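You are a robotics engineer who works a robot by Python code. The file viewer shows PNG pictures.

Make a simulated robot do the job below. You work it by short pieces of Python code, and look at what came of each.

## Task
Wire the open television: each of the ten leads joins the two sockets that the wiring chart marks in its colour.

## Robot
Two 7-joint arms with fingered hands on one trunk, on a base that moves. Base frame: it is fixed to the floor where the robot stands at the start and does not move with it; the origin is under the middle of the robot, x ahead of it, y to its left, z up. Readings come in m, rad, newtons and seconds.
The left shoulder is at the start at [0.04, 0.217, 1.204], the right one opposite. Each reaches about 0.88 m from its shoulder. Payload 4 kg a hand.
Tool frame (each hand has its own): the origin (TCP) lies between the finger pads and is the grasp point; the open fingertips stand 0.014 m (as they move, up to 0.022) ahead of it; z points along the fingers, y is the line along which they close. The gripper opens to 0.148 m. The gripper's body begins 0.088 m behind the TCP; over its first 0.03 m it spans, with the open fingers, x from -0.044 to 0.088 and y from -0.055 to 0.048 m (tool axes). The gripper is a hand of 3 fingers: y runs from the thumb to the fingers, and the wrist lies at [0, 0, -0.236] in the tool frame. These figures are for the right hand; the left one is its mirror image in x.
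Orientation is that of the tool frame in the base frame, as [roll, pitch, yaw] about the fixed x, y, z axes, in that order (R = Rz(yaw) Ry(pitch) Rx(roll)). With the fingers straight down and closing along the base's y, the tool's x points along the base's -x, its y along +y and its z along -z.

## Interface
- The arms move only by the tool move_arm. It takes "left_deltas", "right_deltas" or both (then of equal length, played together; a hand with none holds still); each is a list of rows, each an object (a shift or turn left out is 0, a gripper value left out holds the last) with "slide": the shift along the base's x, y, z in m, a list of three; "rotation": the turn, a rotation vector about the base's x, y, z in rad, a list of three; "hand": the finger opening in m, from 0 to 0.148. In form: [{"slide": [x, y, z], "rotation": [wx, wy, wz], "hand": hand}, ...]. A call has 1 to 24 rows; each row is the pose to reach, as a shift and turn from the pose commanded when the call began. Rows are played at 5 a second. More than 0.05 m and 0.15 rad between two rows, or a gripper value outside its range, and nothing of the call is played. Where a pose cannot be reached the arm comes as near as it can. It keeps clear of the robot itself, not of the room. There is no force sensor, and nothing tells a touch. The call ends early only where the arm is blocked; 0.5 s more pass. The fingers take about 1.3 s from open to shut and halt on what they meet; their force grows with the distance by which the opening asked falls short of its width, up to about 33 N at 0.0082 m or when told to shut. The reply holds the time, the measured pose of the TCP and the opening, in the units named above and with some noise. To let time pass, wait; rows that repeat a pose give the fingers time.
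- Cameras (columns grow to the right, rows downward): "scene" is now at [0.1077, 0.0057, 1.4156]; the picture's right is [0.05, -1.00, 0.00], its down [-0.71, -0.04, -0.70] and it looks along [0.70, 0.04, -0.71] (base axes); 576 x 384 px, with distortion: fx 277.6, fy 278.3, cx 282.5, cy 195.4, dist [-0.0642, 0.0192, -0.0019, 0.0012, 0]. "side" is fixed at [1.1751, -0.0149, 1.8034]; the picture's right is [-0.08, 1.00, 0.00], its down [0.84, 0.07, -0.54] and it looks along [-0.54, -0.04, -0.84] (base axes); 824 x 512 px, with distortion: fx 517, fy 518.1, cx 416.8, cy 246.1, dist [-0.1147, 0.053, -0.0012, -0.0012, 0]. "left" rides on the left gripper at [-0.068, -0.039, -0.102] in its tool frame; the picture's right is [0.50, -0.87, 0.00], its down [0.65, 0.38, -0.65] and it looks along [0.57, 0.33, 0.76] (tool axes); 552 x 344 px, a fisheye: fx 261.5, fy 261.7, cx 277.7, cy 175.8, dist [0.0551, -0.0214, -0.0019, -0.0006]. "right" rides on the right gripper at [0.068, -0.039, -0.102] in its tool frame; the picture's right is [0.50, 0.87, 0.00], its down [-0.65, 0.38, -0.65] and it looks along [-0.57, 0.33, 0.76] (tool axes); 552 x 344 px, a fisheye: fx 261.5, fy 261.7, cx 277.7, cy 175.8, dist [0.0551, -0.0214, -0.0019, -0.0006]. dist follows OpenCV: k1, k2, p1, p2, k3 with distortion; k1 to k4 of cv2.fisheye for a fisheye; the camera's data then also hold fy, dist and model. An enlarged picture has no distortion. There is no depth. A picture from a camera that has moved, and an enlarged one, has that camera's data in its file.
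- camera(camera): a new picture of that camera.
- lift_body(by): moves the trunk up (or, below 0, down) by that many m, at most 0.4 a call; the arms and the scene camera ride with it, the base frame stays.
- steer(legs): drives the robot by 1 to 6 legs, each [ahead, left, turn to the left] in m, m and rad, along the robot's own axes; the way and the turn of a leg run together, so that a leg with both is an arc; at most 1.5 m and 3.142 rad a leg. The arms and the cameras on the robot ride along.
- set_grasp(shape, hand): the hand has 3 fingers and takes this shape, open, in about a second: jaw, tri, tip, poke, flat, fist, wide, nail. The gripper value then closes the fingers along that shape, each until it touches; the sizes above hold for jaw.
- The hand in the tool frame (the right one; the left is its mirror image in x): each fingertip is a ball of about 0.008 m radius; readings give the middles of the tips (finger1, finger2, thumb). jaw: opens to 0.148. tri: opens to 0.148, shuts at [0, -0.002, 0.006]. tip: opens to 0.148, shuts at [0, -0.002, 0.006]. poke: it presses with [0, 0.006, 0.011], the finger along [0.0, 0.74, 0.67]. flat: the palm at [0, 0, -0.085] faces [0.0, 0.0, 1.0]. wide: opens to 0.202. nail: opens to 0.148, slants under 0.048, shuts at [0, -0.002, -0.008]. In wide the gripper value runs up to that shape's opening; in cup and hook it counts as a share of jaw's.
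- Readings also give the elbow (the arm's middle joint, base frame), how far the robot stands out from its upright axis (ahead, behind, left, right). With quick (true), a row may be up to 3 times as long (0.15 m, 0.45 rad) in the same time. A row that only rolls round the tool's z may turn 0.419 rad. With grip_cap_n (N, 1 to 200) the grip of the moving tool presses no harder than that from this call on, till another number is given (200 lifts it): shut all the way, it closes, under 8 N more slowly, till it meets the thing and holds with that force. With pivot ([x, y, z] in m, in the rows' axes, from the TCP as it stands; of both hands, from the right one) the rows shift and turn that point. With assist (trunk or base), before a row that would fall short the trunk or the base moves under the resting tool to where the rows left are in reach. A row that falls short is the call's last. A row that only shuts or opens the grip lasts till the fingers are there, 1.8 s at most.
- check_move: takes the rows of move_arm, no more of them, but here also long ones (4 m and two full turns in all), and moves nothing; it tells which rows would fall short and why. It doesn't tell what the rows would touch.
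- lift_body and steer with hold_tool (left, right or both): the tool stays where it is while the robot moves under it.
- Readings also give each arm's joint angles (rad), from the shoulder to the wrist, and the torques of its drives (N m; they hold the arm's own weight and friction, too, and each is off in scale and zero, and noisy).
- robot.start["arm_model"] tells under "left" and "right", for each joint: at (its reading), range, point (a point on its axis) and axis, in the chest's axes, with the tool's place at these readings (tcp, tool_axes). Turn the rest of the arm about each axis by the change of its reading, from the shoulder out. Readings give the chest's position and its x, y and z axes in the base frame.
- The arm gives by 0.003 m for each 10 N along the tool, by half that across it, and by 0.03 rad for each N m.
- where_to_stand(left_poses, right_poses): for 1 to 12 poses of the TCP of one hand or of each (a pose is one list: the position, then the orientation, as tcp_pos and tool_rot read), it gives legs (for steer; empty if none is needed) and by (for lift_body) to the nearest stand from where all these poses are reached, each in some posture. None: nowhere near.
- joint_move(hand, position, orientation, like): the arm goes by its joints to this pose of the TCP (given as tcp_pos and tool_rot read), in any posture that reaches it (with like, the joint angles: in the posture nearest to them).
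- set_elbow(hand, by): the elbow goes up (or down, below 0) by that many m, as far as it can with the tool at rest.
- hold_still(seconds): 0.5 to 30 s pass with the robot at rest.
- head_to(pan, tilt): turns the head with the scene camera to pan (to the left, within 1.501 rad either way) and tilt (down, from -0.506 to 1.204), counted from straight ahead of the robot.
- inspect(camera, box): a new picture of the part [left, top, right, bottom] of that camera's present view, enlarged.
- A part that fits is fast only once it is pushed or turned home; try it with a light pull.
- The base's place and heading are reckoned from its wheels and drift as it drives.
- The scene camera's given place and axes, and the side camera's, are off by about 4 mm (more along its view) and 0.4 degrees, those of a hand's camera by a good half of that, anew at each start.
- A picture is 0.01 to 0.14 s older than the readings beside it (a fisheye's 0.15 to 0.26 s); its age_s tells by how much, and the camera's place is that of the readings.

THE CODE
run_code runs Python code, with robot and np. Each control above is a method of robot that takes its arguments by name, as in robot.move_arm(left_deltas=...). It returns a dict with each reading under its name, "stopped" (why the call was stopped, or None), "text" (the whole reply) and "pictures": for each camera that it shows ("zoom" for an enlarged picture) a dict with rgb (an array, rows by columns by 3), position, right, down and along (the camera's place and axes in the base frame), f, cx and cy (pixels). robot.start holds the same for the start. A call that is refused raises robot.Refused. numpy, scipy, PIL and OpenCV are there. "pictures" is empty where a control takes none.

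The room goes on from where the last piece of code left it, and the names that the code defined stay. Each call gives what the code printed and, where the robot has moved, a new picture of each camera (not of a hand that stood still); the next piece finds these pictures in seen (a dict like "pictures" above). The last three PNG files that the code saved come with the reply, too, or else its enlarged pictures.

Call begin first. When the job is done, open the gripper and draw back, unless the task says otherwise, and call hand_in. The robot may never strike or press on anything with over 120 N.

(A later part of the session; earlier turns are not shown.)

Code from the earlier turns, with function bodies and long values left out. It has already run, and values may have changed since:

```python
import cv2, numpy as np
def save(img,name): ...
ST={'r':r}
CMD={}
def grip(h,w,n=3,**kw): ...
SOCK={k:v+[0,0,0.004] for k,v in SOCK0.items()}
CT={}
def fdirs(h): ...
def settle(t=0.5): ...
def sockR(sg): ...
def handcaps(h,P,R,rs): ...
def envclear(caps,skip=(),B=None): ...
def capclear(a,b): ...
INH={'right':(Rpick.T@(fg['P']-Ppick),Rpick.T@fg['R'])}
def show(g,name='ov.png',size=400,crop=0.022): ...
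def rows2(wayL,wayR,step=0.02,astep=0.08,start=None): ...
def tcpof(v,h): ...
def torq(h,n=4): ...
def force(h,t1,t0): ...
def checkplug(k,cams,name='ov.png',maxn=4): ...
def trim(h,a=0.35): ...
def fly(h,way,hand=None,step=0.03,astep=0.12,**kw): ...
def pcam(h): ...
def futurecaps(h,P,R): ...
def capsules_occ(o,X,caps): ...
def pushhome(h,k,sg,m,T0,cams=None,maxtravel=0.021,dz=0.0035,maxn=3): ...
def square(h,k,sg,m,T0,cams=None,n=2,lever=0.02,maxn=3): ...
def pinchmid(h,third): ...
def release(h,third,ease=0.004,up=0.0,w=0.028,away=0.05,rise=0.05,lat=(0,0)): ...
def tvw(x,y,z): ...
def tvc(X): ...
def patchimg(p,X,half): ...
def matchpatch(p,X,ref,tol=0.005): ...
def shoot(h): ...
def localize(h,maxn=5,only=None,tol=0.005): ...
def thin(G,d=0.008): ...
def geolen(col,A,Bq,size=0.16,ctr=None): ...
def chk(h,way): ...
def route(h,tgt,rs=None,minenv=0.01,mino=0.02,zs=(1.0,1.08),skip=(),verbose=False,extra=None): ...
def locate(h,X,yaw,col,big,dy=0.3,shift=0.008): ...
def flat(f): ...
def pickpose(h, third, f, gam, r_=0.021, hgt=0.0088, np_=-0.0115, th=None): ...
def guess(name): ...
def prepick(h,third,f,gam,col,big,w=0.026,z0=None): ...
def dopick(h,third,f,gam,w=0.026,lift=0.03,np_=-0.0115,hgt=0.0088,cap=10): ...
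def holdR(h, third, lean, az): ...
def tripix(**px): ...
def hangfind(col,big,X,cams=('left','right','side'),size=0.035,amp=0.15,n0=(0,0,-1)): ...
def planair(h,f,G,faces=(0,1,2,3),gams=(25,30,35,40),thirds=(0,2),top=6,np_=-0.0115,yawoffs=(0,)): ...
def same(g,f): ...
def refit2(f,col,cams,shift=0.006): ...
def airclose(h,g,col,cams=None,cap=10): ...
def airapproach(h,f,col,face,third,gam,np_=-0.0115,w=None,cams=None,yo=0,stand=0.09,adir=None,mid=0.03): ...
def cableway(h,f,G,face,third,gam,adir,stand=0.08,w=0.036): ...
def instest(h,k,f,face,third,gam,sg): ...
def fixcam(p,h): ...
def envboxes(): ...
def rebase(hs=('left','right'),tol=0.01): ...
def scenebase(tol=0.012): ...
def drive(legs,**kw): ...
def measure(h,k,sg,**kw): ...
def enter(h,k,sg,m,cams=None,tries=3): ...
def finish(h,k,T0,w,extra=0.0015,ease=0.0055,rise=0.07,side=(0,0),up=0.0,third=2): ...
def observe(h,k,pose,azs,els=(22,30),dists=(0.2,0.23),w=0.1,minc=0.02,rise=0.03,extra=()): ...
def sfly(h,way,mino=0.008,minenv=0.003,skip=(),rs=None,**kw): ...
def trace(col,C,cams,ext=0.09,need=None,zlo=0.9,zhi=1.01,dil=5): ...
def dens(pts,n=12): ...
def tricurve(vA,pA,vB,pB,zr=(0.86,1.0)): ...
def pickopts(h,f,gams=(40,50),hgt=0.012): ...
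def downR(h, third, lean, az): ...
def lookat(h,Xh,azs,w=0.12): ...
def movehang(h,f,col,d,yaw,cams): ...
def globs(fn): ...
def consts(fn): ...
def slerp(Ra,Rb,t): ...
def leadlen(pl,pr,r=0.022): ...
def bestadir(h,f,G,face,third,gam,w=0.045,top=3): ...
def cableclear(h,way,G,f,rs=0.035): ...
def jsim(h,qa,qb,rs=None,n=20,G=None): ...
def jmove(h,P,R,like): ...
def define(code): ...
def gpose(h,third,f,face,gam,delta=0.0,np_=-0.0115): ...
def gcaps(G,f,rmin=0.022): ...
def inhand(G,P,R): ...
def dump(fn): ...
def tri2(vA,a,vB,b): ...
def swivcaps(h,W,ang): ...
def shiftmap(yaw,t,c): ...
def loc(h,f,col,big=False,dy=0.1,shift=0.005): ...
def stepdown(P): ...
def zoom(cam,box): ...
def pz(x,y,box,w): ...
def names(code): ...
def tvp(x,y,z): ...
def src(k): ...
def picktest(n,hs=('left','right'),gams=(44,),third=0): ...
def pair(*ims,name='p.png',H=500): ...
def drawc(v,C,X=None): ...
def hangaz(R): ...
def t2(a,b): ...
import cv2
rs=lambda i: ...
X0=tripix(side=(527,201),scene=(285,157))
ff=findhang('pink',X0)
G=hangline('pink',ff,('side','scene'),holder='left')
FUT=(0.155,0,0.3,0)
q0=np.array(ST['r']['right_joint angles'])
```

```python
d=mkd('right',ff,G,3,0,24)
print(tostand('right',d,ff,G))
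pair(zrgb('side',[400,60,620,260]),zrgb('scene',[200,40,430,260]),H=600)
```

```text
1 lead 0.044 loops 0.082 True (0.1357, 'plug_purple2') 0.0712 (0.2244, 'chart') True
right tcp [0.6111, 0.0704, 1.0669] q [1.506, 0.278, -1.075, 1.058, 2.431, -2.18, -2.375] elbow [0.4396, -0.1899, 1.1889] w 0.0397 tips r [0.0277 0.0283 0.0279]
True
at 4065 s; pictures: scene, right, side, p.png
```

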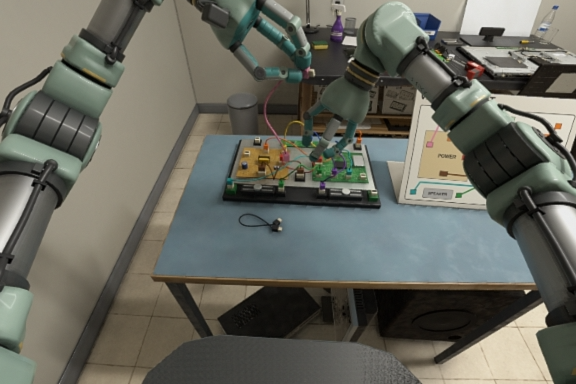

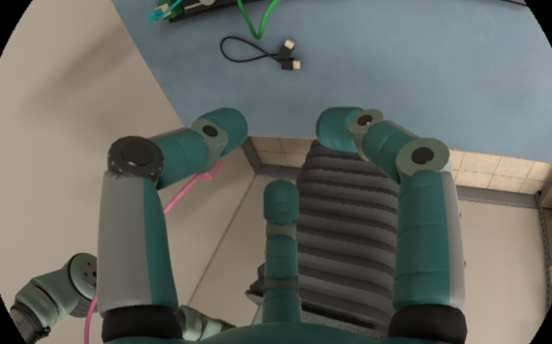

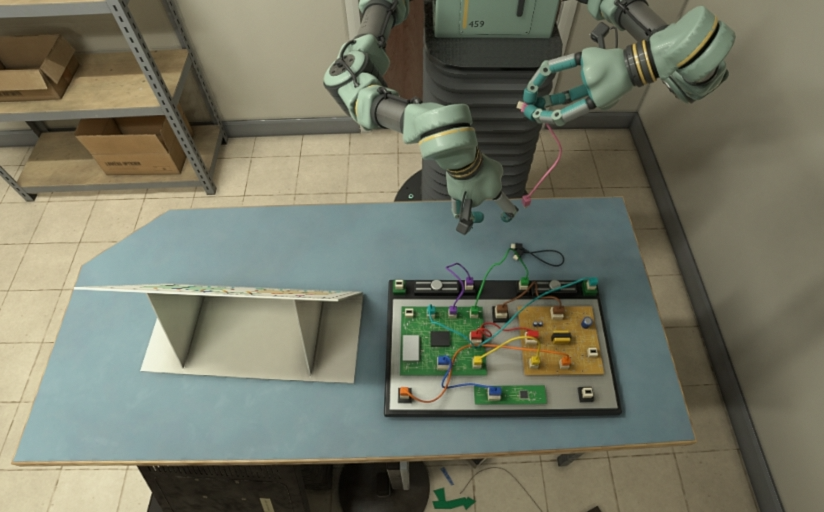

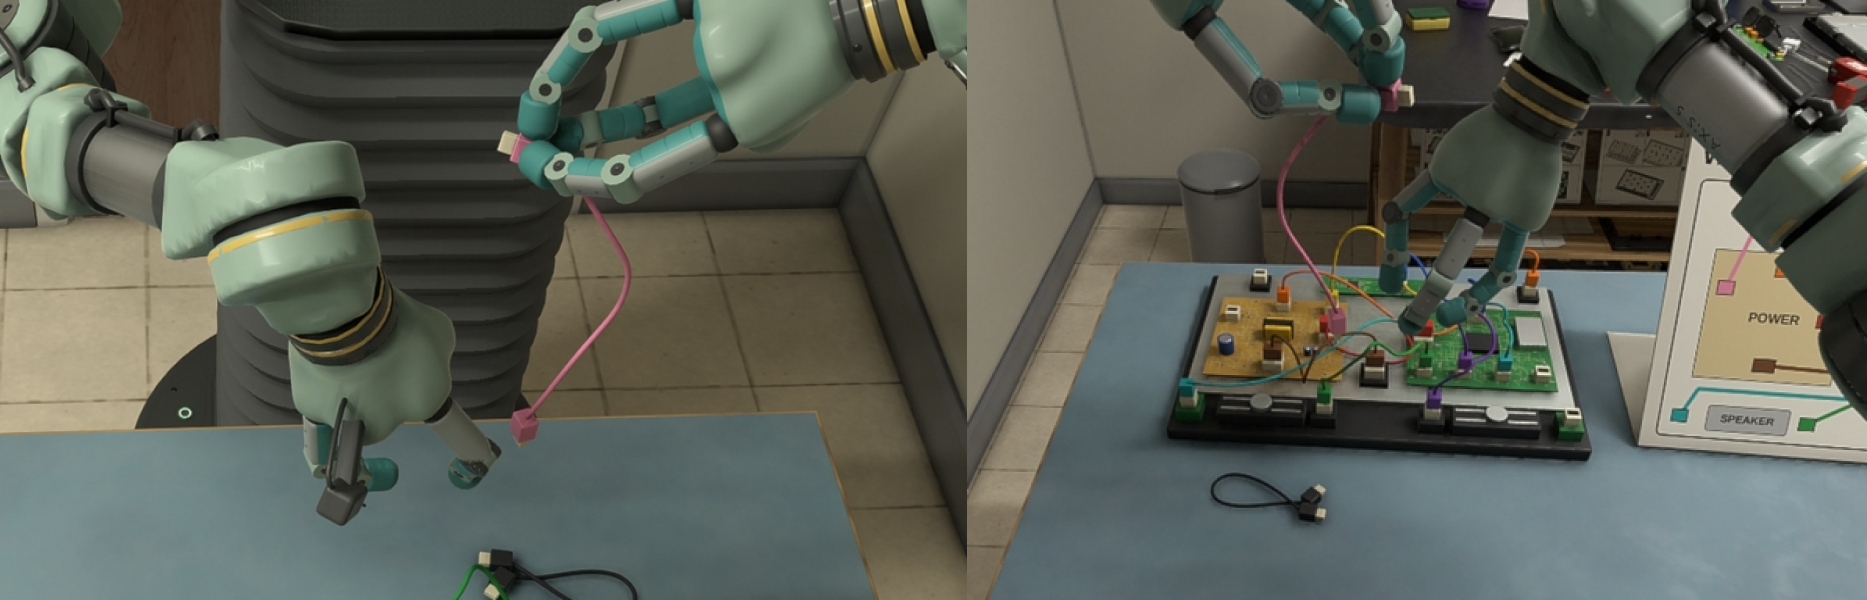

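```python
f=refit3(ff,'pink');print(f is not None)
if f is not None:
    ff=f;gg=grab('right',d,f,'pink',('right','scene'))
    print(tipsin('right') if 'right' in INH else None)
```

```text
('left', 'right', 'side', 'scene')
P [0.5835 0.1345 1.0513] n [-0.0013  0.0063 -1.    ] w [-0.9287 -0.3707 -0.0011] inl 268/324 rms 0.046 [-0.7  0.1 -0.2 -0.3 -0.5  0.1  0.5  1.2 -0.2  0.6 -0.8  0.3]
True
P [0.5832 0.1333 1.0519] n [-0.0025  0.0009 -1.    ] w [-0.9287 -0.3709  0.002 ] inl 148/175 rms 0.040 [-0.4 -0.3 -0.1  0.4  0.3  0.1]
P [0.5833 0.1334 1.0519] n [ 0.001  -0.0032 -1.    ] w [-0.9276 -0.3736  0.0003] inl 116/130 rms 0.043 [-0.1 -0.1 -0.2  0.1  0.1  0.2]
err tool mm [0.3 0.1 0.7] rot 0.4
0.0116
P [0.5832 0.1341 1.0518] n [-0.0206  0.1017 -0.9946] w [-0.9329 -0.3597 -0.0174] inl 65/95 rms 0.057 [-0.1502 -0.1826 -0.2358  0.1506  0.1775  0.2289]
z in plug [-0.32  0.02  0.95] tips [[13.3, -1.2, -9.9], [2.1, 9.7, -12.4], [0.4, -14.0, -12.8]]
right tcp [0.5885, 0.1244, 1.0661] q [1.501, 0.202, -1.091, 1.127, 2.374, -2.114, -2.285] elbow [0.4389, -0.1626, 1.1907] w 0.0115 tips r [0.0056 0.013  0.0143]
[[ 13.3  -1.2  -9.9]
 [  2.1   9.7 -12.4]
 [  0.4 -14.  -12.8]]
at 4074 s; pictures: scene, right, side, ov.png
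```

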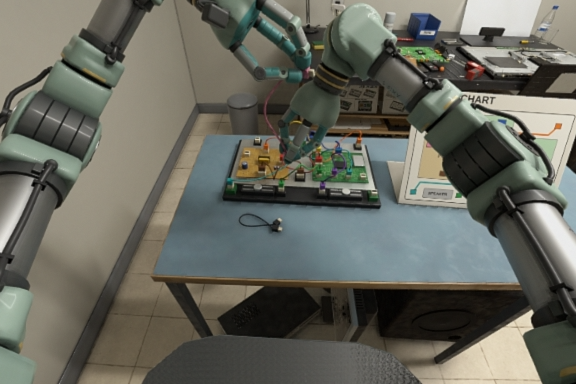

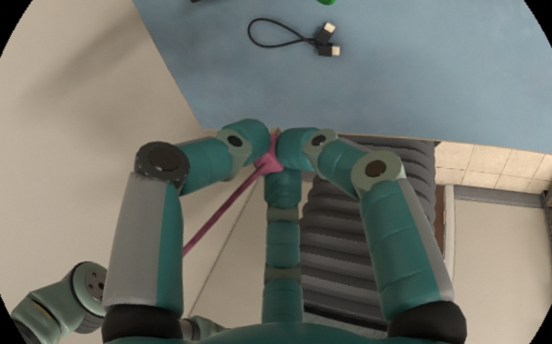

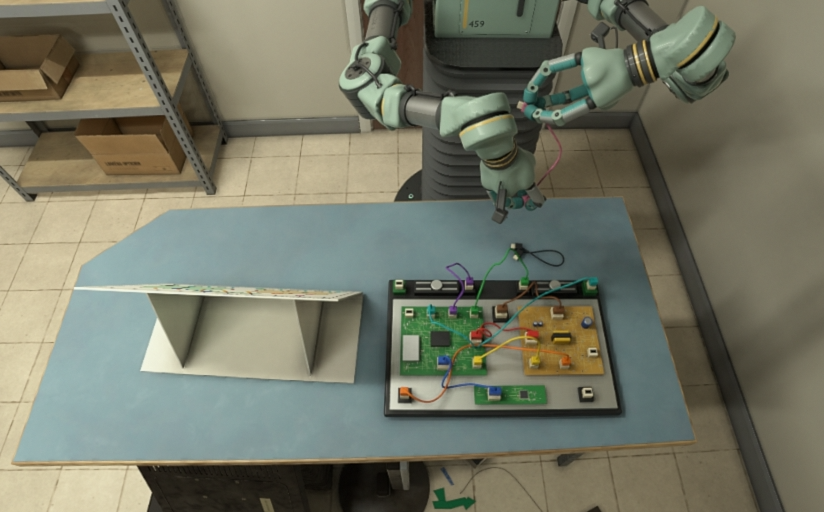

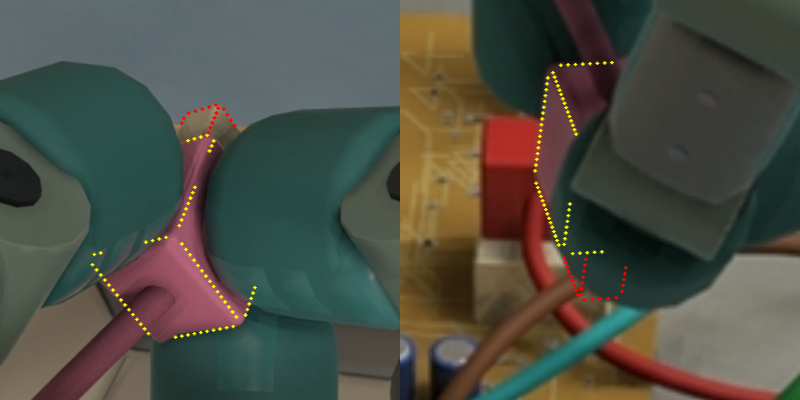

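```python
grip('right',0.0,n=2,grip_cap_n=8);grip('left',0.0,n=2,grip_cap_n=7)
print(leadlen(CMD['left'],CMD['right']),leadlen2(CMD['left'],CMD['right']))
Ws=planswap2('right',N=500,xy=(0.55,0.03),Lend=0.205);src('letgo');dump(leadlen);src('leadlen2')
```

```text
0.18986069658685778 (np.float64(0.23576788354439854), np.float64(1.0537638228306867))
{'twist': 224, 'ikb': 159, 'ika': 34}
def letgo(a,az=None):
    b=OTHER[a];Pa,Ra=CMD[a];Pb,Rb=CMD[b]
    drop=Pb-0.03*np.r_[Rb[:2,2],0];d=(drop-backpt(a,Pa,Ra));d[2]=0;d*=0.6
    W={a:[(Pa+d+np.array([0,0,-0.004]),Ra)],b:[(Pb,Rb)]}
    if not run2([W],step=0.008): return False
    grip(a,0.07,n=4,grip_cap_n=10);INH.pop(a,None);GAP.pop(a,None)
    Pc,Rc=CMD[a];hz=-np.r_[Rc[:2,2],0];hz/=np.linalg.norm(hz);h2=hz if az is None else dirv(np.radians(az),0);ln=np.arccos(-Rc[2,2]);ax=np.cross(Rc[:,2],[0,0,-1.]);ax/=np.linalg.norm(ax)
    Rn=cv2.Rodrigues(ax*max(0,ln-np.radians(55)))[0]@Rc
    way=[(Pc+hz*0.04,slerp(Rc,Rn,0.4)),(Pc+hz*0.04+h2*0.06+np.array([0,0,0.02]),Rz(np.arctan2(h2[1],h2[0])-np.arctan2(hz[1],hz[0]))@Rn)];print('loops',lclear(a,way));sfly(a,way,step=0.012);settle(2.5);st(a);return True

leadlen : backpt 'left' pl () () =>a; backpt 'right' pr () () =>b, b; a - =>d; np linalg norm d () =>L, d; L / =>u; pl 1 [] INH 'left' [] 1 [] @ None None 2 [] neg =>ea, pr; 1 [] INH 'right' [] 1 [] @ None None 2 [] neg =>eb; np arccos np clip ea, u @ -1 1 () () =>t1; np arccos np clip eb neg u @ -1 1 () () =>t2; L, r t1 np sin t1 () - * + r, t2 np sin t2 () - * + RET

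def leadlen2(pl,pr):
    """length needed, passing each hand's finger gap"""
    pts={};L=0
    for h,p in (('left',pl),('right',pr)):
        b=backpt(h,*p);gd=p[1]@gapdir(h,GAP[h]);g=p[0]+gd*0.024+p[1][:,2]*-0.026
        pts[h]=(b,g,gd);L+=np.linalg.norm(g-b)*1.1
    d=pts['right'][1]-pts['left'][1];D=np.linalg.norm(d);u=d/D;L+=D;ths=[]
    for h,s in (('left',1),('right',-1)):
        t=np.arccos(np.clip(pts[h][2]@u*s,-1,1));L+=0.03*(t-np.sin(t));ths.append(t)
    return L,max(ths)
at 4075 s; pictures: scene, side
```

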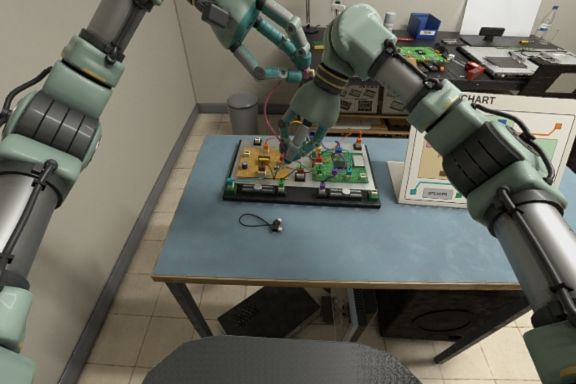

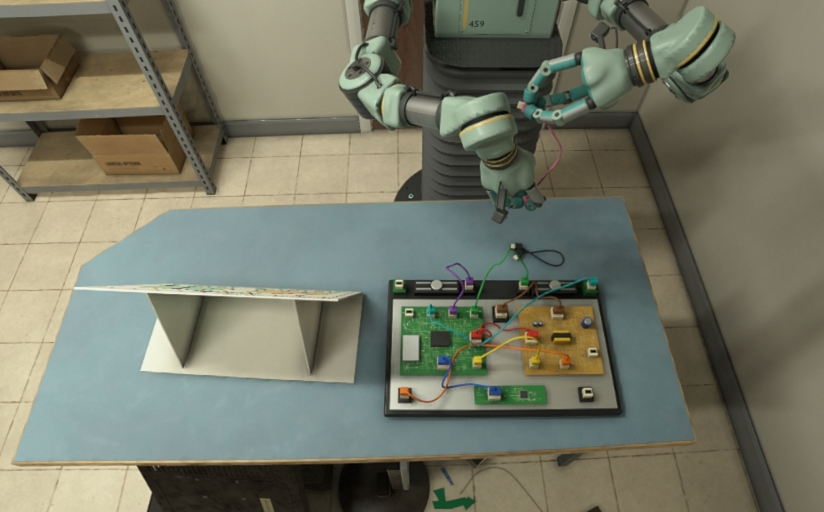

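```python
for h,T,mk in (('right',np.array([0.55,0.03,1.26]),lambda az:downR('right',0,np.radians(53),-az)),('left',np.array([0.55,0.08,1.09]),lambda az:holdR('left',0,np.radians(76),az))):
    P0,R0=CMD[h]
    for azd in (75,95,115):
        Rt=mk(np.radians(azd))
        for lg in (False,True):
            way=[(P0+(T-P0)*t,rotpath(R0,Rt,t,lg)) for t in (0.3,0.55,0.8,1)];q=armok(h,way)
            print(h,azd,int(np.degrees(rollof(R0,Rt,lg))),None if q is None else q.round(2))
print(np.degrees(np.arccos(INH['left'][1][2,2])))
```

```text
right 75 -174 None
right 75 185 None
right 95 -158 None
right 95 201 [ 2.07  0.76 -1.7   1.57  2.79 -1.19  0.71]
right 115 -141 None
right 115 218 [ 2.14  0.82 -1.7   1.84  2.29 -0.96  1.28]
left 75 164 [ 1.13  0.29 -0.77  1.15 -1.55  1.78 -0.68]
left 75 -195 None
left 95 155 [ 0.95  0.41 -0.66  1.59 -1.67  1.33 -0.11]
left 95 -204 None
left 115 147 [ 0.91  0.53 -0.77  1.94 -2.04  0.94  0.59]
left 115 -212 None
45.77718788225558
at 4075 s; pictures: none, as the robot has not moved
```

```python
Ws=planswap2('right',N=700,xy=(0.55,0.03),Lend=0.205,twmax=7.0,azr=(90,125))
for W in Ws[:2]:
    rows=rows2(W['left'],W['right'],step=0.03,astep=0.25)
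    for r in rows[::3]+rows[-1:]:
        print([(r[h][0].round(2).tolist(),(r[h][1]@gapdir(h,0)).round(1).tolist()) for h in ('left','right')],round(leadlen(r['left'],r['right']),3),int(np.degrees(leadlen2(r['left'],r['right'])[1])))
    print()
```

```text
az -111 rho 0 L 0.206 th 121 hands 0.027 twist 368 env 0.079 [ 2.1  0.9 -1.7  1.8  2.3 -0.9  1.2] [ 1.   0.4 -0.7  1.5 -1.6  1.5 -0.2]
az -107 rho 1 L 0.213 th 124 hands 0.028 twist 379 env 0.074 [ 2.1  0.8 -1.7  1.7  2.5 -1.1  1. ] [ 0.9  0.4 -0.7  1.5 -1.6  1.4 -0.4]
az -107 rho -4 L 0.205 th 118 hands 0.026 twist 379 env 0.079 [ 2.1  0.8 -1.7  1.7  2.5 -1.   1. ] [ 1.1  0.3 -0.7  1.2 -1.6  1.7 -0.8]
{'ikb': 370, 'ika': 72, 'L': 14, 'twist': 1, 'hands': 1}
[([0.55, 0.11, 1.25], [0.5, 0.5, -0.7]), ([0.59, 0.11, 1.08], [-0.1, 0.9, 0.4])] 0.173 53
[([0.55, 0.13, 1.23], [0.8, 0.3, -0.5]), ([0.58, 0.08, 1.1], [0.5, 0.8, 0.4])] 0.139 67
[([0.55, 0.14, 1.2], [1.0, 0.1, -0.2]), ([0.57, 0.04, 1.13], [0.9, 0.4, 0.3])] 0.143 80
[([0.55, 0.14, 1.18], [1.0, -0.1, 0.1]), ([0.57, 0.02, 1.16], [1.0, -0.2, -0.0])] 0.167 105
[([0.55, 0.13, 1.16], [0.9, -0.2, 0.5]), ([0.56, 0.01, 1.19], [0.7, -0.6, -0.4])] 0.193 121
[([0.55, 0.12, 1.13], [0.6, -0.3, 0.8]), ([0.56, 0.0, 1.22], [0.2, -0.7, -0.7])] 0.204 111
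[([0.55, 0.08, 1.1], [0.1, -0.2, 1.0]), ([0.55, 0.03, 1.26], [-0.2, -0.5, -0.8])] 0.175 72
[([0.55, 0.09, 1.07], [0.1, -0.2, 1.0]), ([0.55, 0.03, 1.26], [-0.2, -0.5, -0.8])] 0.205 69

[([0.55, 0.12, 1.25], [0.5, 0.4, -0.7]), ([0.59, 0.11, 1.08], [-0.1, 0.9, 0.4])] 0.17 52
[([0.55, 0.13, 1.22], [0.9, 0.2, -0.4]), ([0.58, 0.06, 1.11], [0.6, 0.7, 0.4])] 0.143 73
[([0.55, 0.14, 1.2], [1.0, -0.0, -0.0]), ([0.57, 0.03, 1.14], [1.0, 0.2, 0.2])] 0.156 83
[([0.55, 0.14, 1.17], [0.9, -0.2, 0.4]), ([0.57, 0.01, 1.17], [0.9, -0.3, -0.1])] 0.184 113
[([0.55, 0.13, 1.15], [0.7, -0.3, 0.7]), ([0.56, 0.0, 1.2], [0.6, -0.6, -0.5])] 0.203 124
[([0.55, 0.11, 1.13], [0.2, -0.3, 0.9]), ([0.55, 0.01, 1.23], [0.1, -0.7, -0.7])] 0.191 106
[([0.55, 0.08, 1.09], [-0.2, -0.2, 1.0]), ([0.55, 0.03, 1.26], [-0.2, -0.6, -0.8])] 0.192 75
[([0.55, 0.09, 1.08], [-0.2, -0.2, 1.0]), ([0.55, 0.03, 1.26], [-0.2, -0.6, -0.8])] 0.207 74
at 4075 s; pictures: none, as the robot has not moved
```

```python
W=Ws[0]
def snap(box1=[400,40,640,260],box2=[170,30,420,230]): return np.hstack([cv2.resize(np.array(zrgb('side',box1)),(900,560)),cv2.resize(np.array(zrgb('scene',box2)),(840,560))])
ims=[]
for i in (0,1):
    ok=run2([{h:W[h][i:i+1] for h in W}],step=0.007,astep=0.06);ims.append(snap())
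    if not ok: break
save(np.vstack(ims),'p.png')
```

```text
{'env': (0.1568, 'plug_green2'), 'hands': 0.0268, 'dist': 0.177, 'arm': (0.2317, 'table'), 'body': 0.321, 'ikleft': True, 'ikright': True, 'L': 0.231, 'th': 78, 'loops': 0.087}
left tcp [0.5495, 0.1353, 1.2114] q [1.398, 0.435, -0.742, 1.361, -1.695, 1.826, 1.733] elbow [0.3579, 0.4526, 1.1632] w 0.0162 tips r [0.0055 0.0118 0.0143]
right tcp [0.5772, 0.0508, 1.1247] q [1.637, 0.567, -1.26, 1.504, 2.395, -1.689, -1.182] elbow [0.4103, -0.2879, 1.2301] w 0.011 tips r [0.0056 0.0144 0.0149]
{'env': (0.21, 'plug_purple2'), 'hands': 0.0465, 'dist': 0.116, 'arm': (0.1878, 'table'), 'body': 0.305, 'ikleft': True, 'ikright': True, 'L': 0.281, 'th': 114, 'loops': 0.154}
left tcp [0.5499, 0.1364, 1.1723] q [1.258, 0.466, -0.709, 1.428, -1.637, 1.705, 1.058] elbow [0.3451, 0.4601, 1.1225] w 0.0173 tips r [0.0066 0.0118 0.0143]
right tcp [0.5662, 0.014, 1.173] q [1.777, 0.768, -1.388, 1.672, 2.4, -1.396, -0.265] elbow [0.369, -0.3546, 1.2602] w 0.01 tips r [0.0049 0.0134 0.0145]
at 4087 s; pictures: scene, right, left, side, p.png
```

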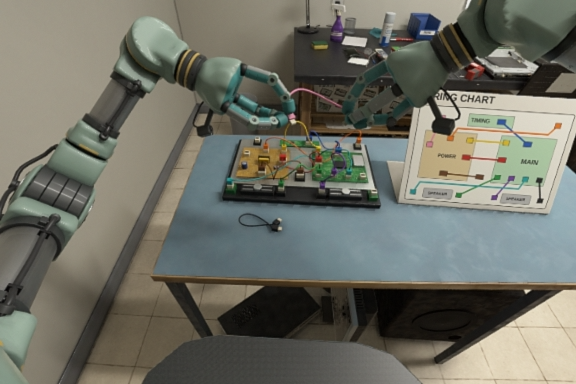

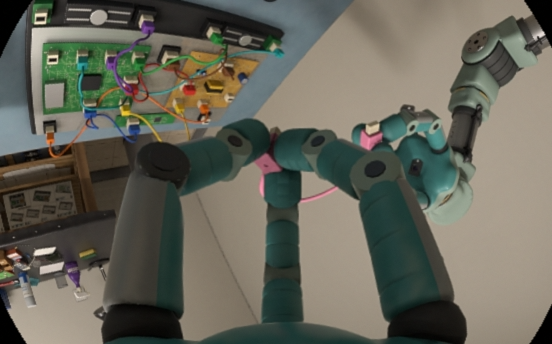

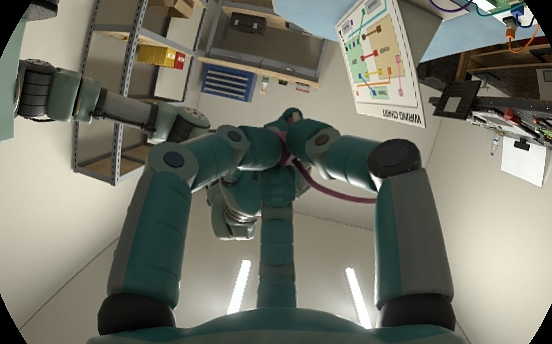

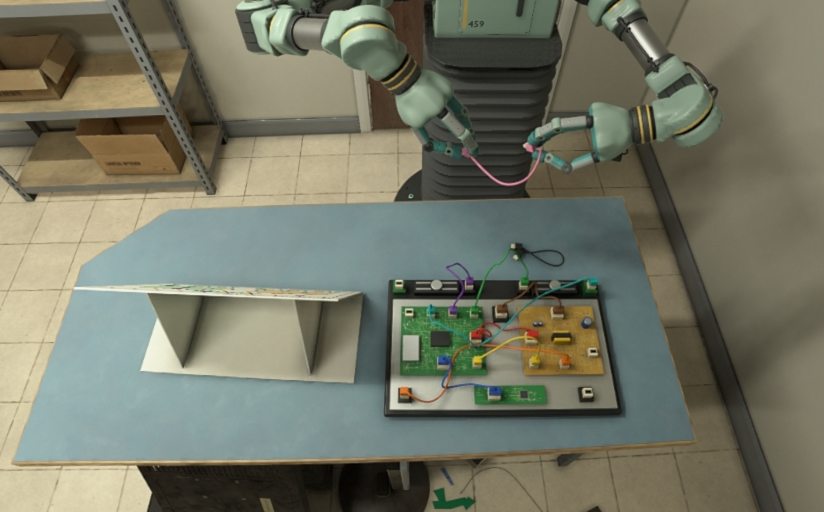

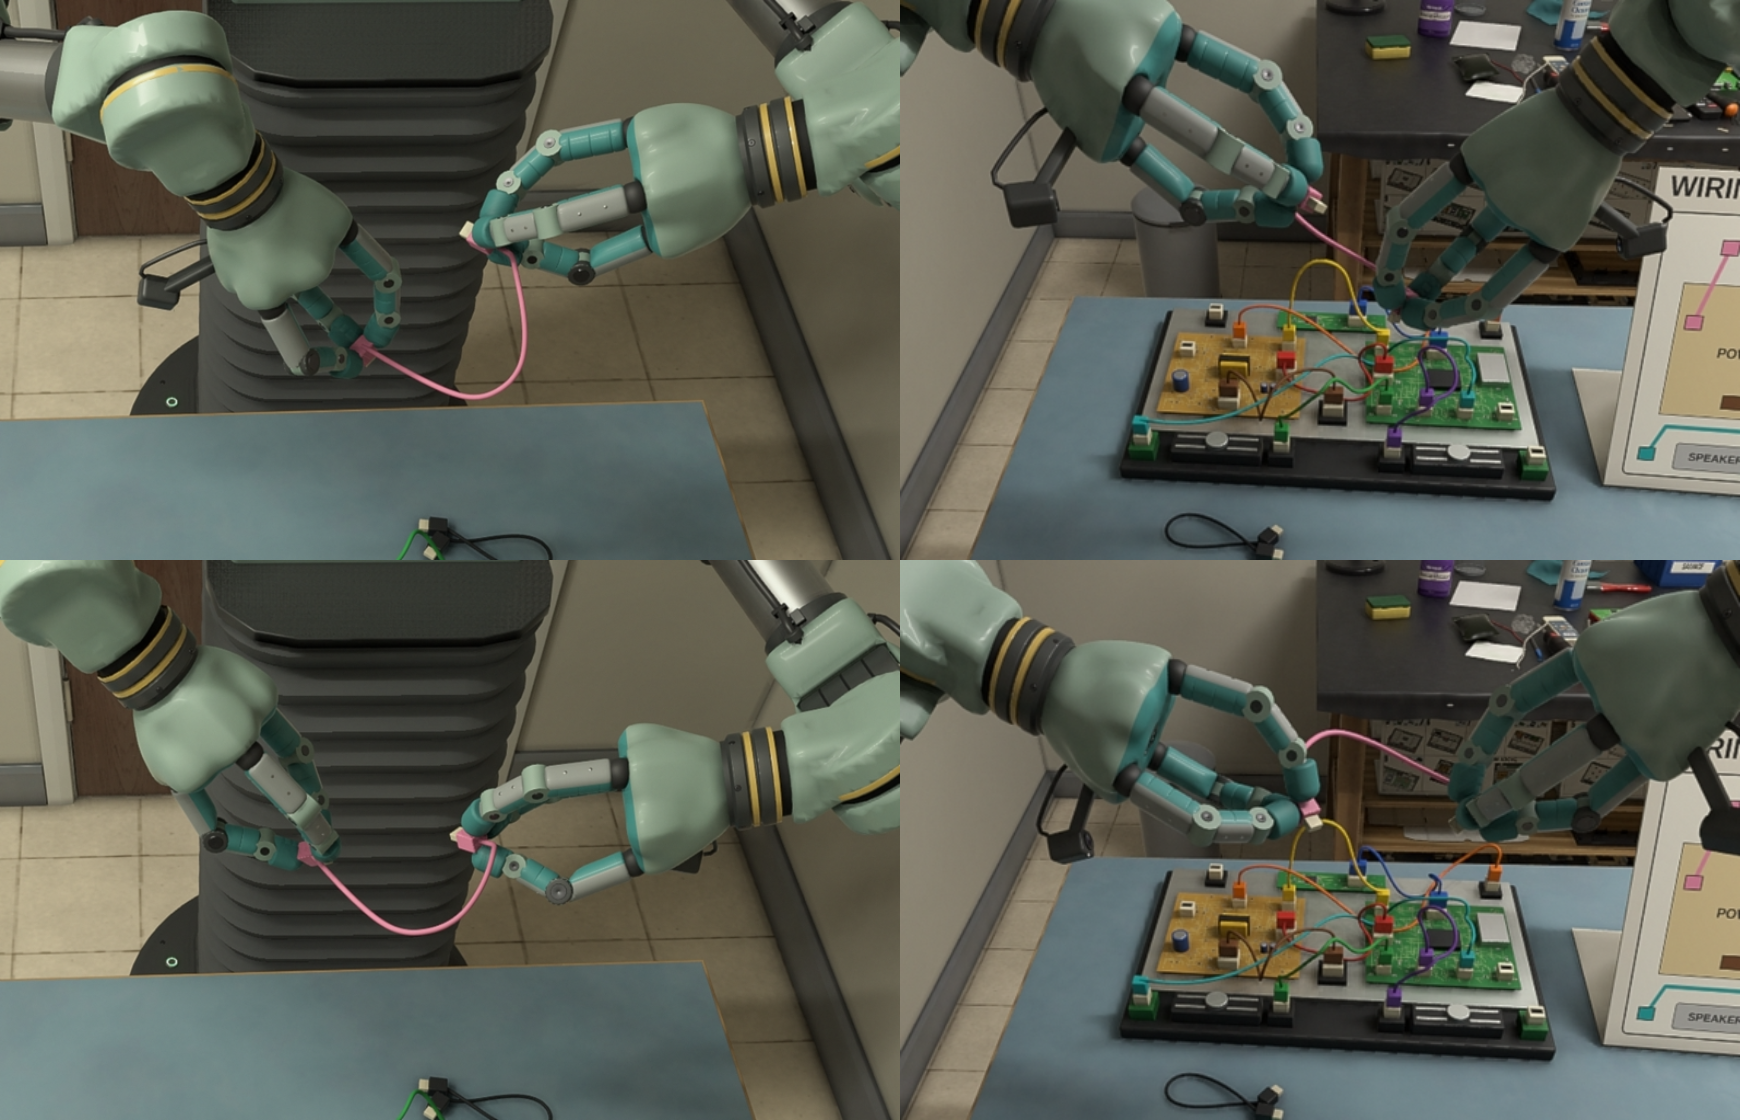

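```python
ims=[]
for sl in (slice(2,3),slice(3,5)):
    ok=run2([{h:W[h][sl] for h in W}],step=0.007,astep=0.06);ims.append(snap())
    if not ok: break
save(np.vstack(ims),'p.png')
```

```text
{'env': (0.1701, 'plug_teal2'), 'hands': 0.0875, 'dist': 0.134, 'arm': (0.1458, 'table'), 'body': 0.295, 'ikleft': True, 'ikright': True, 'L': 0.291, 'th': 121, 'loops': 0.152}
left tcp [0.5506, 0.1202, 1.132] q [1.105, 0.445, -0.66, 1.482, -1.628, 1.587, 0.38] elbow [0.3338, 0.4519, 1.0696] w 0.0163 tips r [0.0066 0.013  0.0143]
right tcp [0.5578, 0.0013, 1.222] q [1.95, 0.897, -1.562, 1.803, 2.382, -1.075, 0.651] elbow [0.3286, -0.3936, 1.2953] w 0.01 tips r [0.0049 0.0134 0.0145]
{'env': (0.1268, 'plug_green2'), 'hands': 0.1, 'dist': 0.175, 'arm': (0.1014, 'table'), 'body': 0.289, 'ikleft': True, 'ikright': True, 'L': 0.28, 'th': 108, 'loops': 0.093}
left tcp [0.5503, 0.0905, 1.0732] q [0.951, 0.386, -0.651, 1.48, -1.632, 1.477, -0.223] elbow [0.3185, 0.4312, 1.0225] w 0.0166 tips r [0.0066 0.0121 0.0144]
right tcp [0.5497, 0.0284, 1.2594] q [2.077, 0.866, -1.655, 1.854, 2.323, -0.908, 1.157] elbow [0.3287, -0.3846, 1.3272] w 0.01 tips r [0.0049 0.0134 0.0145]
at 4095 s; pictures: scene, right, left, side, p.png
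```

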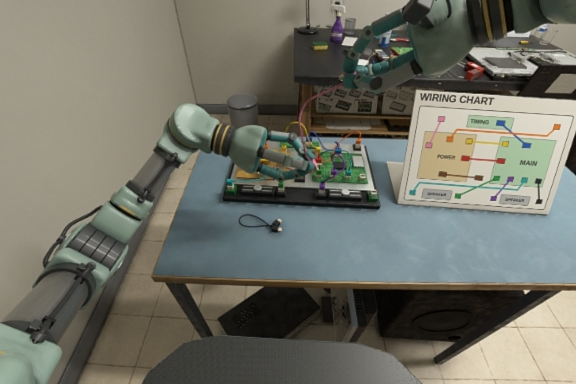

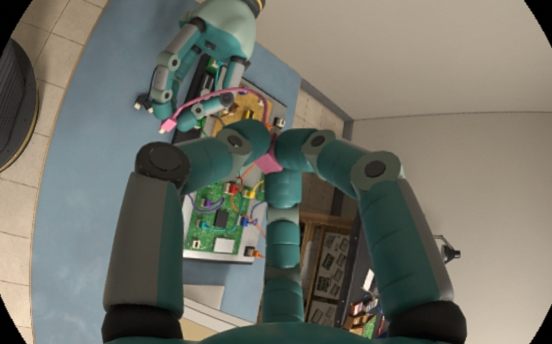

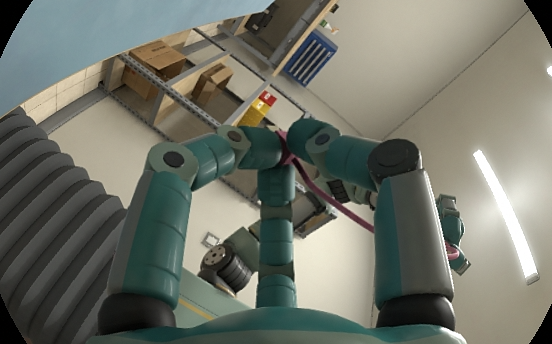

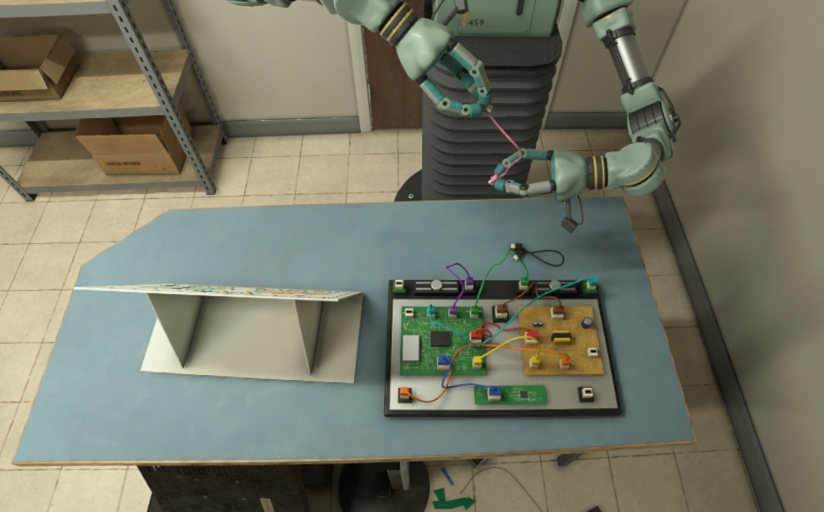

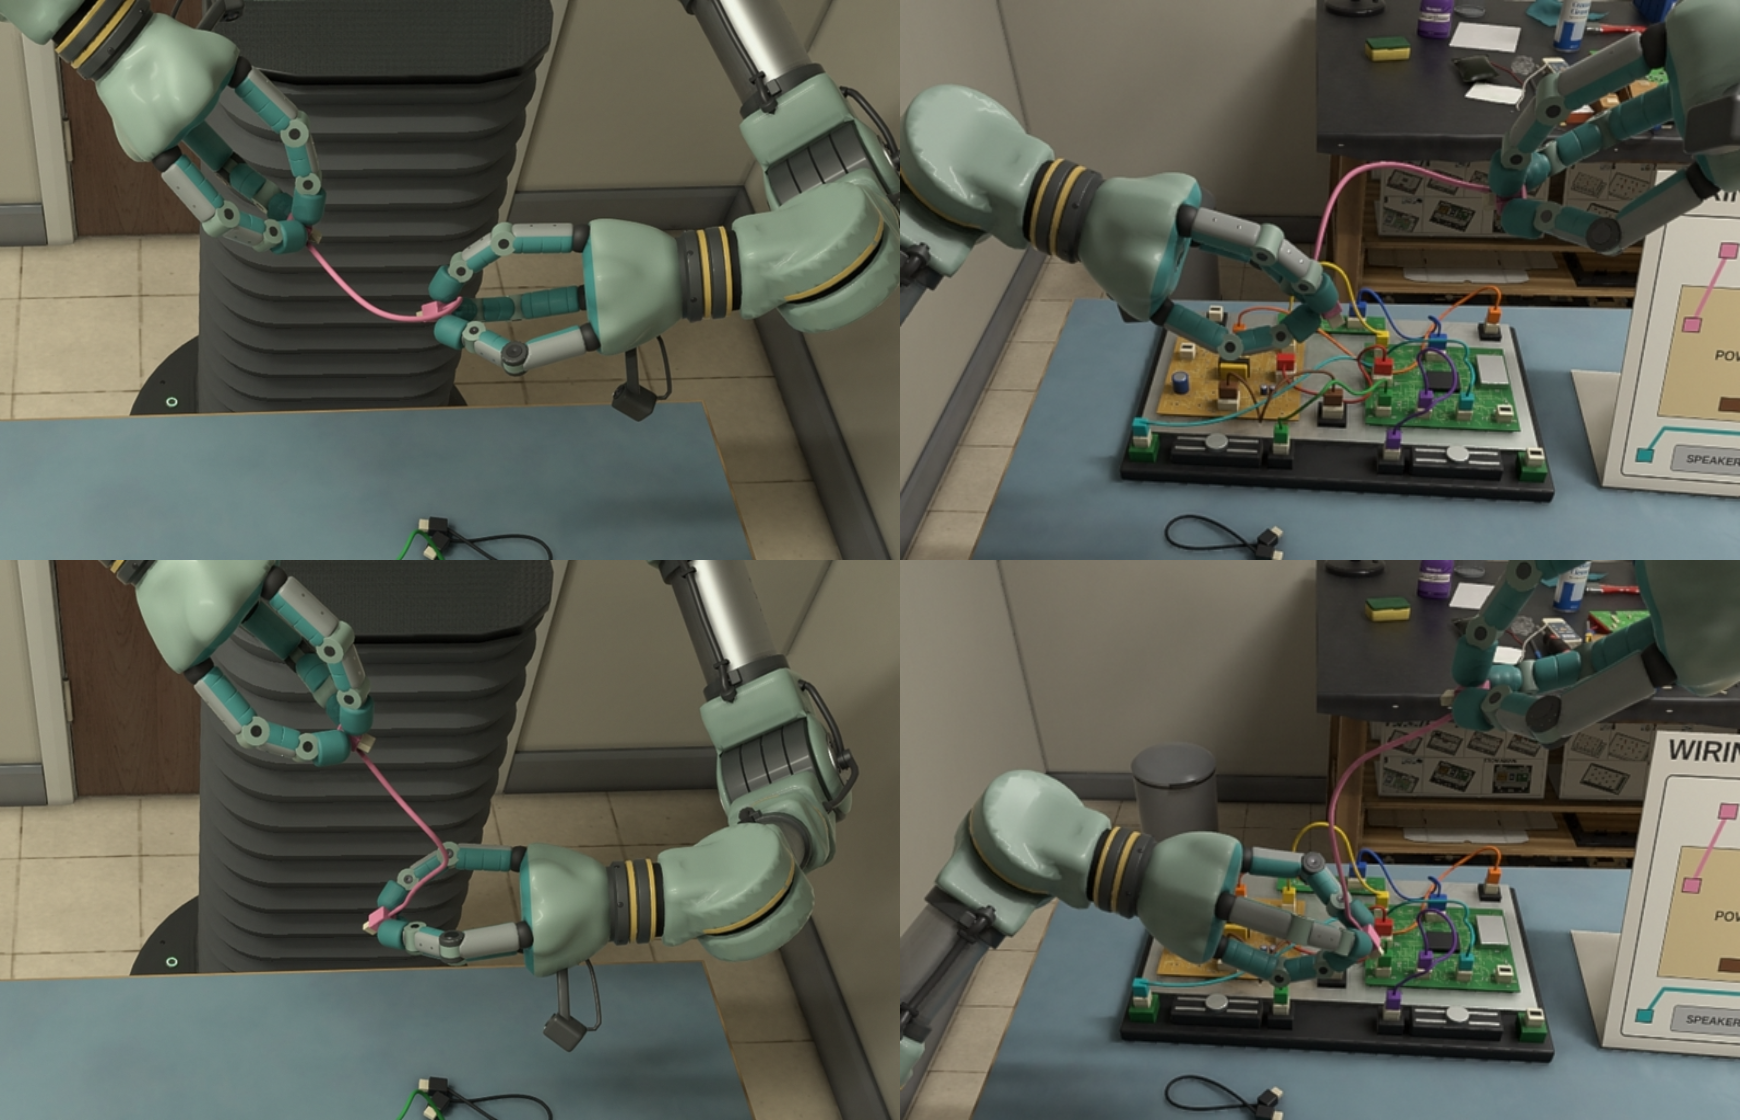

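```python
print(letgo('left'));settle(2.0)
save(snap(),'p.png')
```

```text
{'env': (0.1172, 'plug_green2'), 'hands': 0.1335, 'dist': 0.173, 'arm': (0.0902, 'table'), 'body': 0.277, 'ikleft': True, 'ikright': True, 'L': 0.263, 'th': 67, 'loops': 0.061}
left tcp [0.5442, 0.0445, 1.0679] q [0.942, 0.314, -0.686, 1.515, -1.681, 1.398, -0.134] elbow [0.3257, 0.4055, 1.0134] w 0.0168 tips r [0.0066 0.0121 0.0144]
right tcp [0.5497, 0.0282, 1.2594] q [2.077, 0.866, -1.655, 1.854, 2.325, -0.908, 1.157] elbow [0.3287, -0.3846, 1.3272] w 0.01 tips r [0.0049 0.0134 0.0145]
loops 0.07
left tcp [0.5449, 0.1433, 1.0891] q [1.215, 0.522, -0.846, 1.52, -1.754, 1.669, -0.131] elbow [0.3343, 0.4758, 1.1078] w 0.0695 tips r [0.0423 0.0425 0.0435]
True
at 4108 s; pictures: scene, left, side, p.png
```

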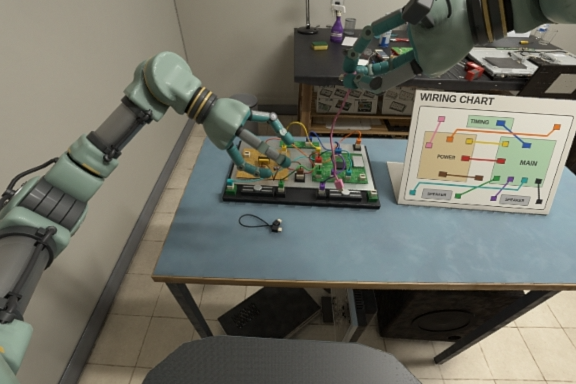

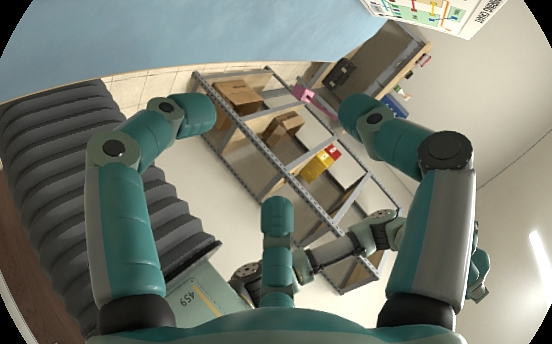

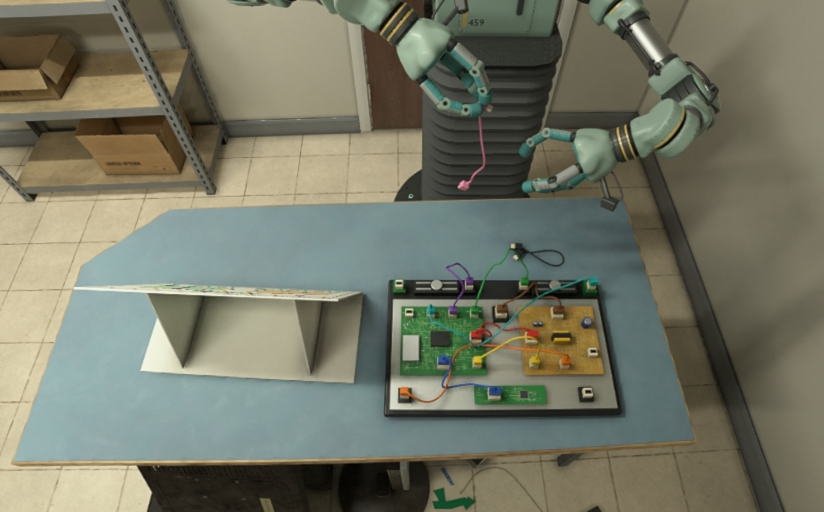

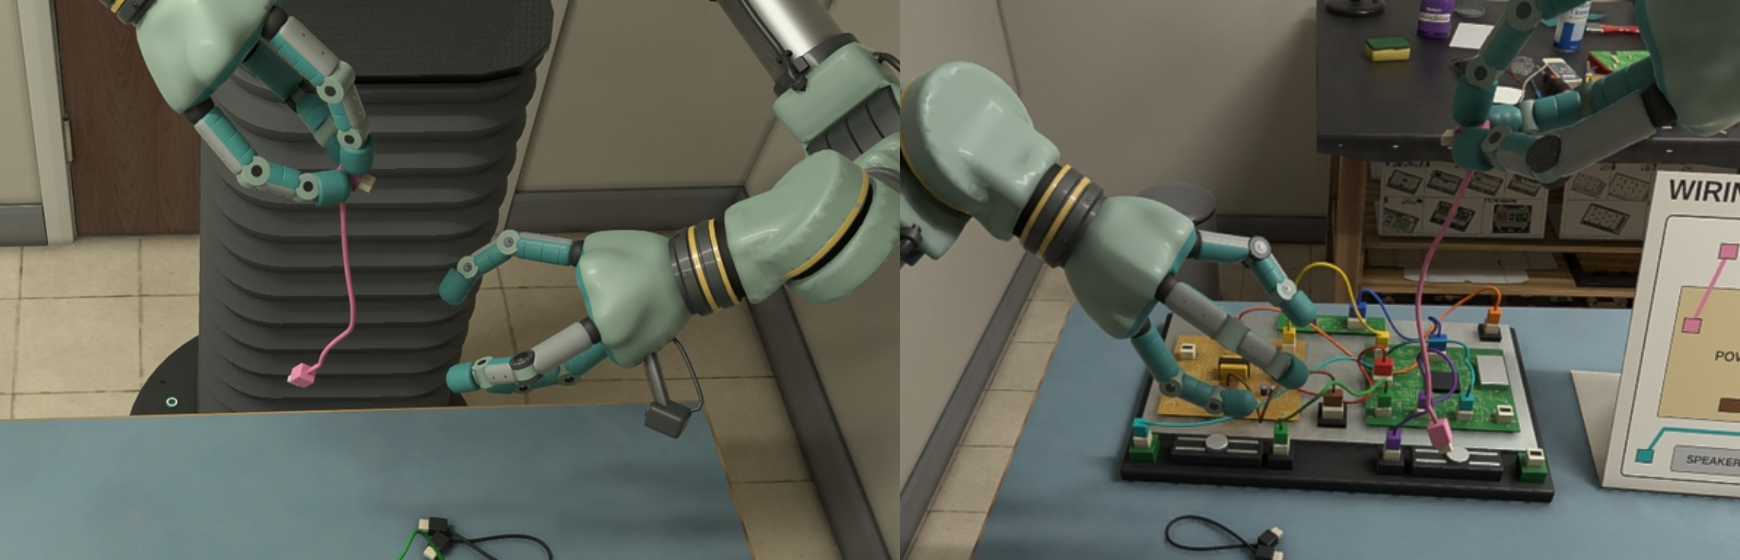

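```python
X0=tripix(side=(464,185),scene=(338,183))
ff=findhang('pink',X0,n0=(0,-0.5,-0.85));show(ff)
G=hangline('pink',ff,('side','scene'),holder='right')
gtable('left',ff,G,gams=(14,18,22),thirds=(0,))
settle(2.0);f2=refit3(ff,'pink')
```

```text
tri [0.5409 0.0217 1.0407] [0.2 0.2]
('left', 'side', 'scene')
P [0.5382 0.0173 1.0327] n [-0.3147 -0.4218 -0.8503] w [ 0.0216  0.8924 -0.4507] inl 184/286 rms 0.055 [ 0.2535 -0.2291  0.3318  0.2263  1.0051 -0.1283 -0.4795 -0.7761 -0.2039]
lead 0.242 largest gap 0.023 [(5, 7, 14), (10, 15, 32), (15, 19, 52), (19, 25, 72), (19, 31, 93), (15, 30, 113), (14, 27, 135), (12, 22, 155), (-1, 20, 171), (-11, 23, 187), (-5, 13, 205), (12, 9, 218)]
face 0 third 0 az   98   g14 cab 11.4 oth 86.8 gap 0  g18 cab 17.4 oth 96.0 gap 0  g22 cab 17.1 oth 105.1 gap 0
face 1 third 0 az  -21   g14 cab 10.2 oth 72.1 gap 0  g18 cab 16.4 oth 79.2 gap 0  g22 cab 17.5 oth 86.7 gap 0
face 2 third 0 az  -97   g14 cab -24.8 oth -1.7 gap 0  g18 cab -23.1 oth -9.3 gap 0  g22 cab -18.9 oth -16.3 gap 0
face 3 third 0 az -179   g14 cab -18.0 oth 26.6 gap 0  g18 cab -14.9 oth 28.4 gap 0  g22 cab -10.2 oth 30.6 gap 0
('left', 'side', 'scene')
P [0.5382 0.0173 1.0327] n [-0.3144 -0.421  -0.8508] w [ 0.0222  0.8928 -0.4499] inl 184/286 rms 0.054 [ 0.2 -0.2  0.4  0.2  1.  -0.1 -0.5 -0.8 -0.2]
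P [0.5382 0.0173 1.0326] n [-0.3143 -0.4215 -0.8506] w [-0.022  -0.8925  0.4504] inl 184/286 rms 0.054 [ 0.2281 -0.2536  0.3075  0.2348  1.022  -0.1027 -0.462  -0.768  -0.2051]
('left', 'side', 'scene')
P [0.5382 0.0173 1.0327] n [-0.3142 -0.4213 -0.8508] w [ 0.0219  0.8927 -0.4501] inl 186/287 rms 0.054 [ 0.2 -0.2  0.4  0.2  1.  -0.1 -0.5 -0.8 -0.2]
P [0.5382 0.0173 1.0326] n [-0.3146 -0.4211 -0.8507] w [ 0.0225  0.8926 -0.4502] inl 185/285 rms 0.056 [ 0.2295 -0.2396  0.3074  0.2313  1.0155 -0.0964 -0.4603 -0.776  -0.2116]
at 4113 s; pictures: scene, side, ov.png
```

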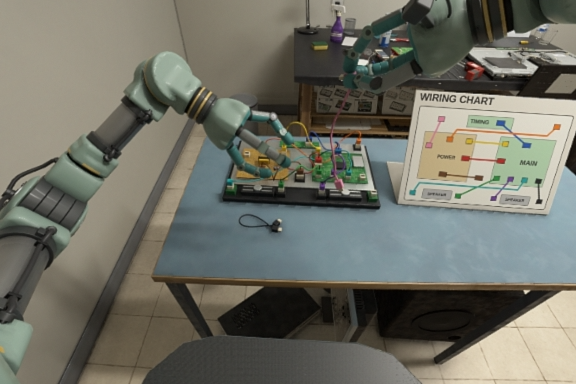

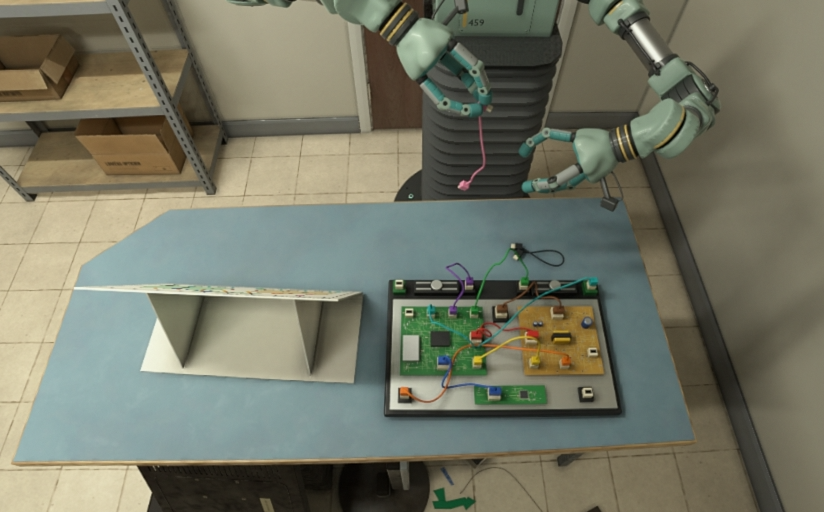

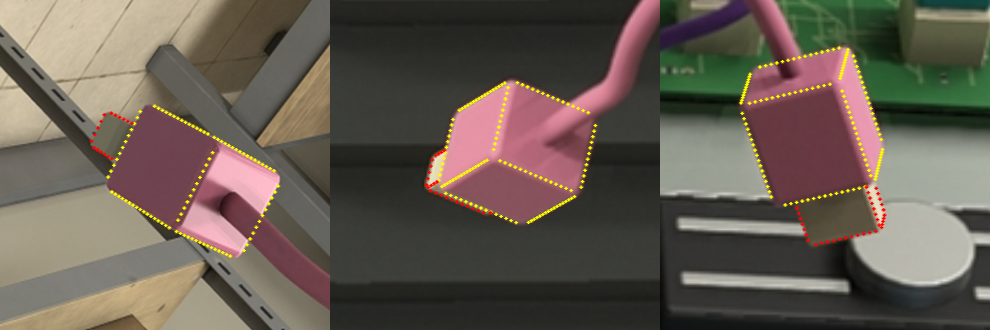

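```python
q0=np.array(ST['r']['left_joint angles'])
for third in (0,2):
    d=mkd('left',ff,G,0,third,20)
    for w1 in turnways(CMD['left'],d['so']):
        q,mg=ikvia('left',q0,CMD['left'],d['pose'],ways=w1+[d['so']]);print(third,len(w1),None if q is None else q.round(2),mg)
    fs=dict(P=SOCK['pink1'],R=sockR(1),D=ff['D']);Pi,Ri=gpose('left',third,fs,0,np.radians(18),0)
    hc=handcaps('left',Pi,Ri,[0.014]*3);print('   ins',envclear(hc,skip=('pink1',)),round(capclear(hc,loopcaps()),3),'cam',tvc(Pi+Ri@CT['left'][0]).round())
    for tn in (0,0.1):
      with standat(0.155,0,tn,0): print('   ',[q.round(2) for q in iksols('left',Pi,Ri,False) if q[5]>0][:2])
```

```text
0 0 [ 1.34  0.17 -1.09  1.08 -1.76  1.85 -0.35] 0.5748276356968838
   ins (0.0076, 'power') 0.044 cam [214. 251. 997.]
    [array([ 1.39,  0.38, -1.36,  0.84, -2.03,  1.72, -0.64]), array([ 1.63,  0.35, -2.04,  0.85, -1.29,  1.37, -0.61])]
    [array([ 1.42,  0.17, -1.39,  0.58, -2.01,  1.74, -0.8 ]), array([ 1.59,  0.14, -2.09,  0.59, -1.22,  1.47, -0.78])]
2 0 [ 1.29  0.14 -0.96  1.08 -1.92  1.95  1.72] 0.5435550351773767
2 2 None -1
   ins (0.0076, 'power') 0.044 cam [ 77. 251. 997.]
    [array([ 1.52,  0.38, -1.73,  0.85, -1.64,  1.52,  1.5 ]), array([ 1.15, -0.17,  0.54,  0.85,  1.86,  2.54,  0.36])]
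    [array([ 1.52,  0.17, -1.78,  0.59, -1.58,  1.58,  1.34]), array([ 1.38,  0.16, -1.22,  0.59, -2.21,  1.81,  1.27])]
at 4113 s; pictures: none, as the robot has not moved
```

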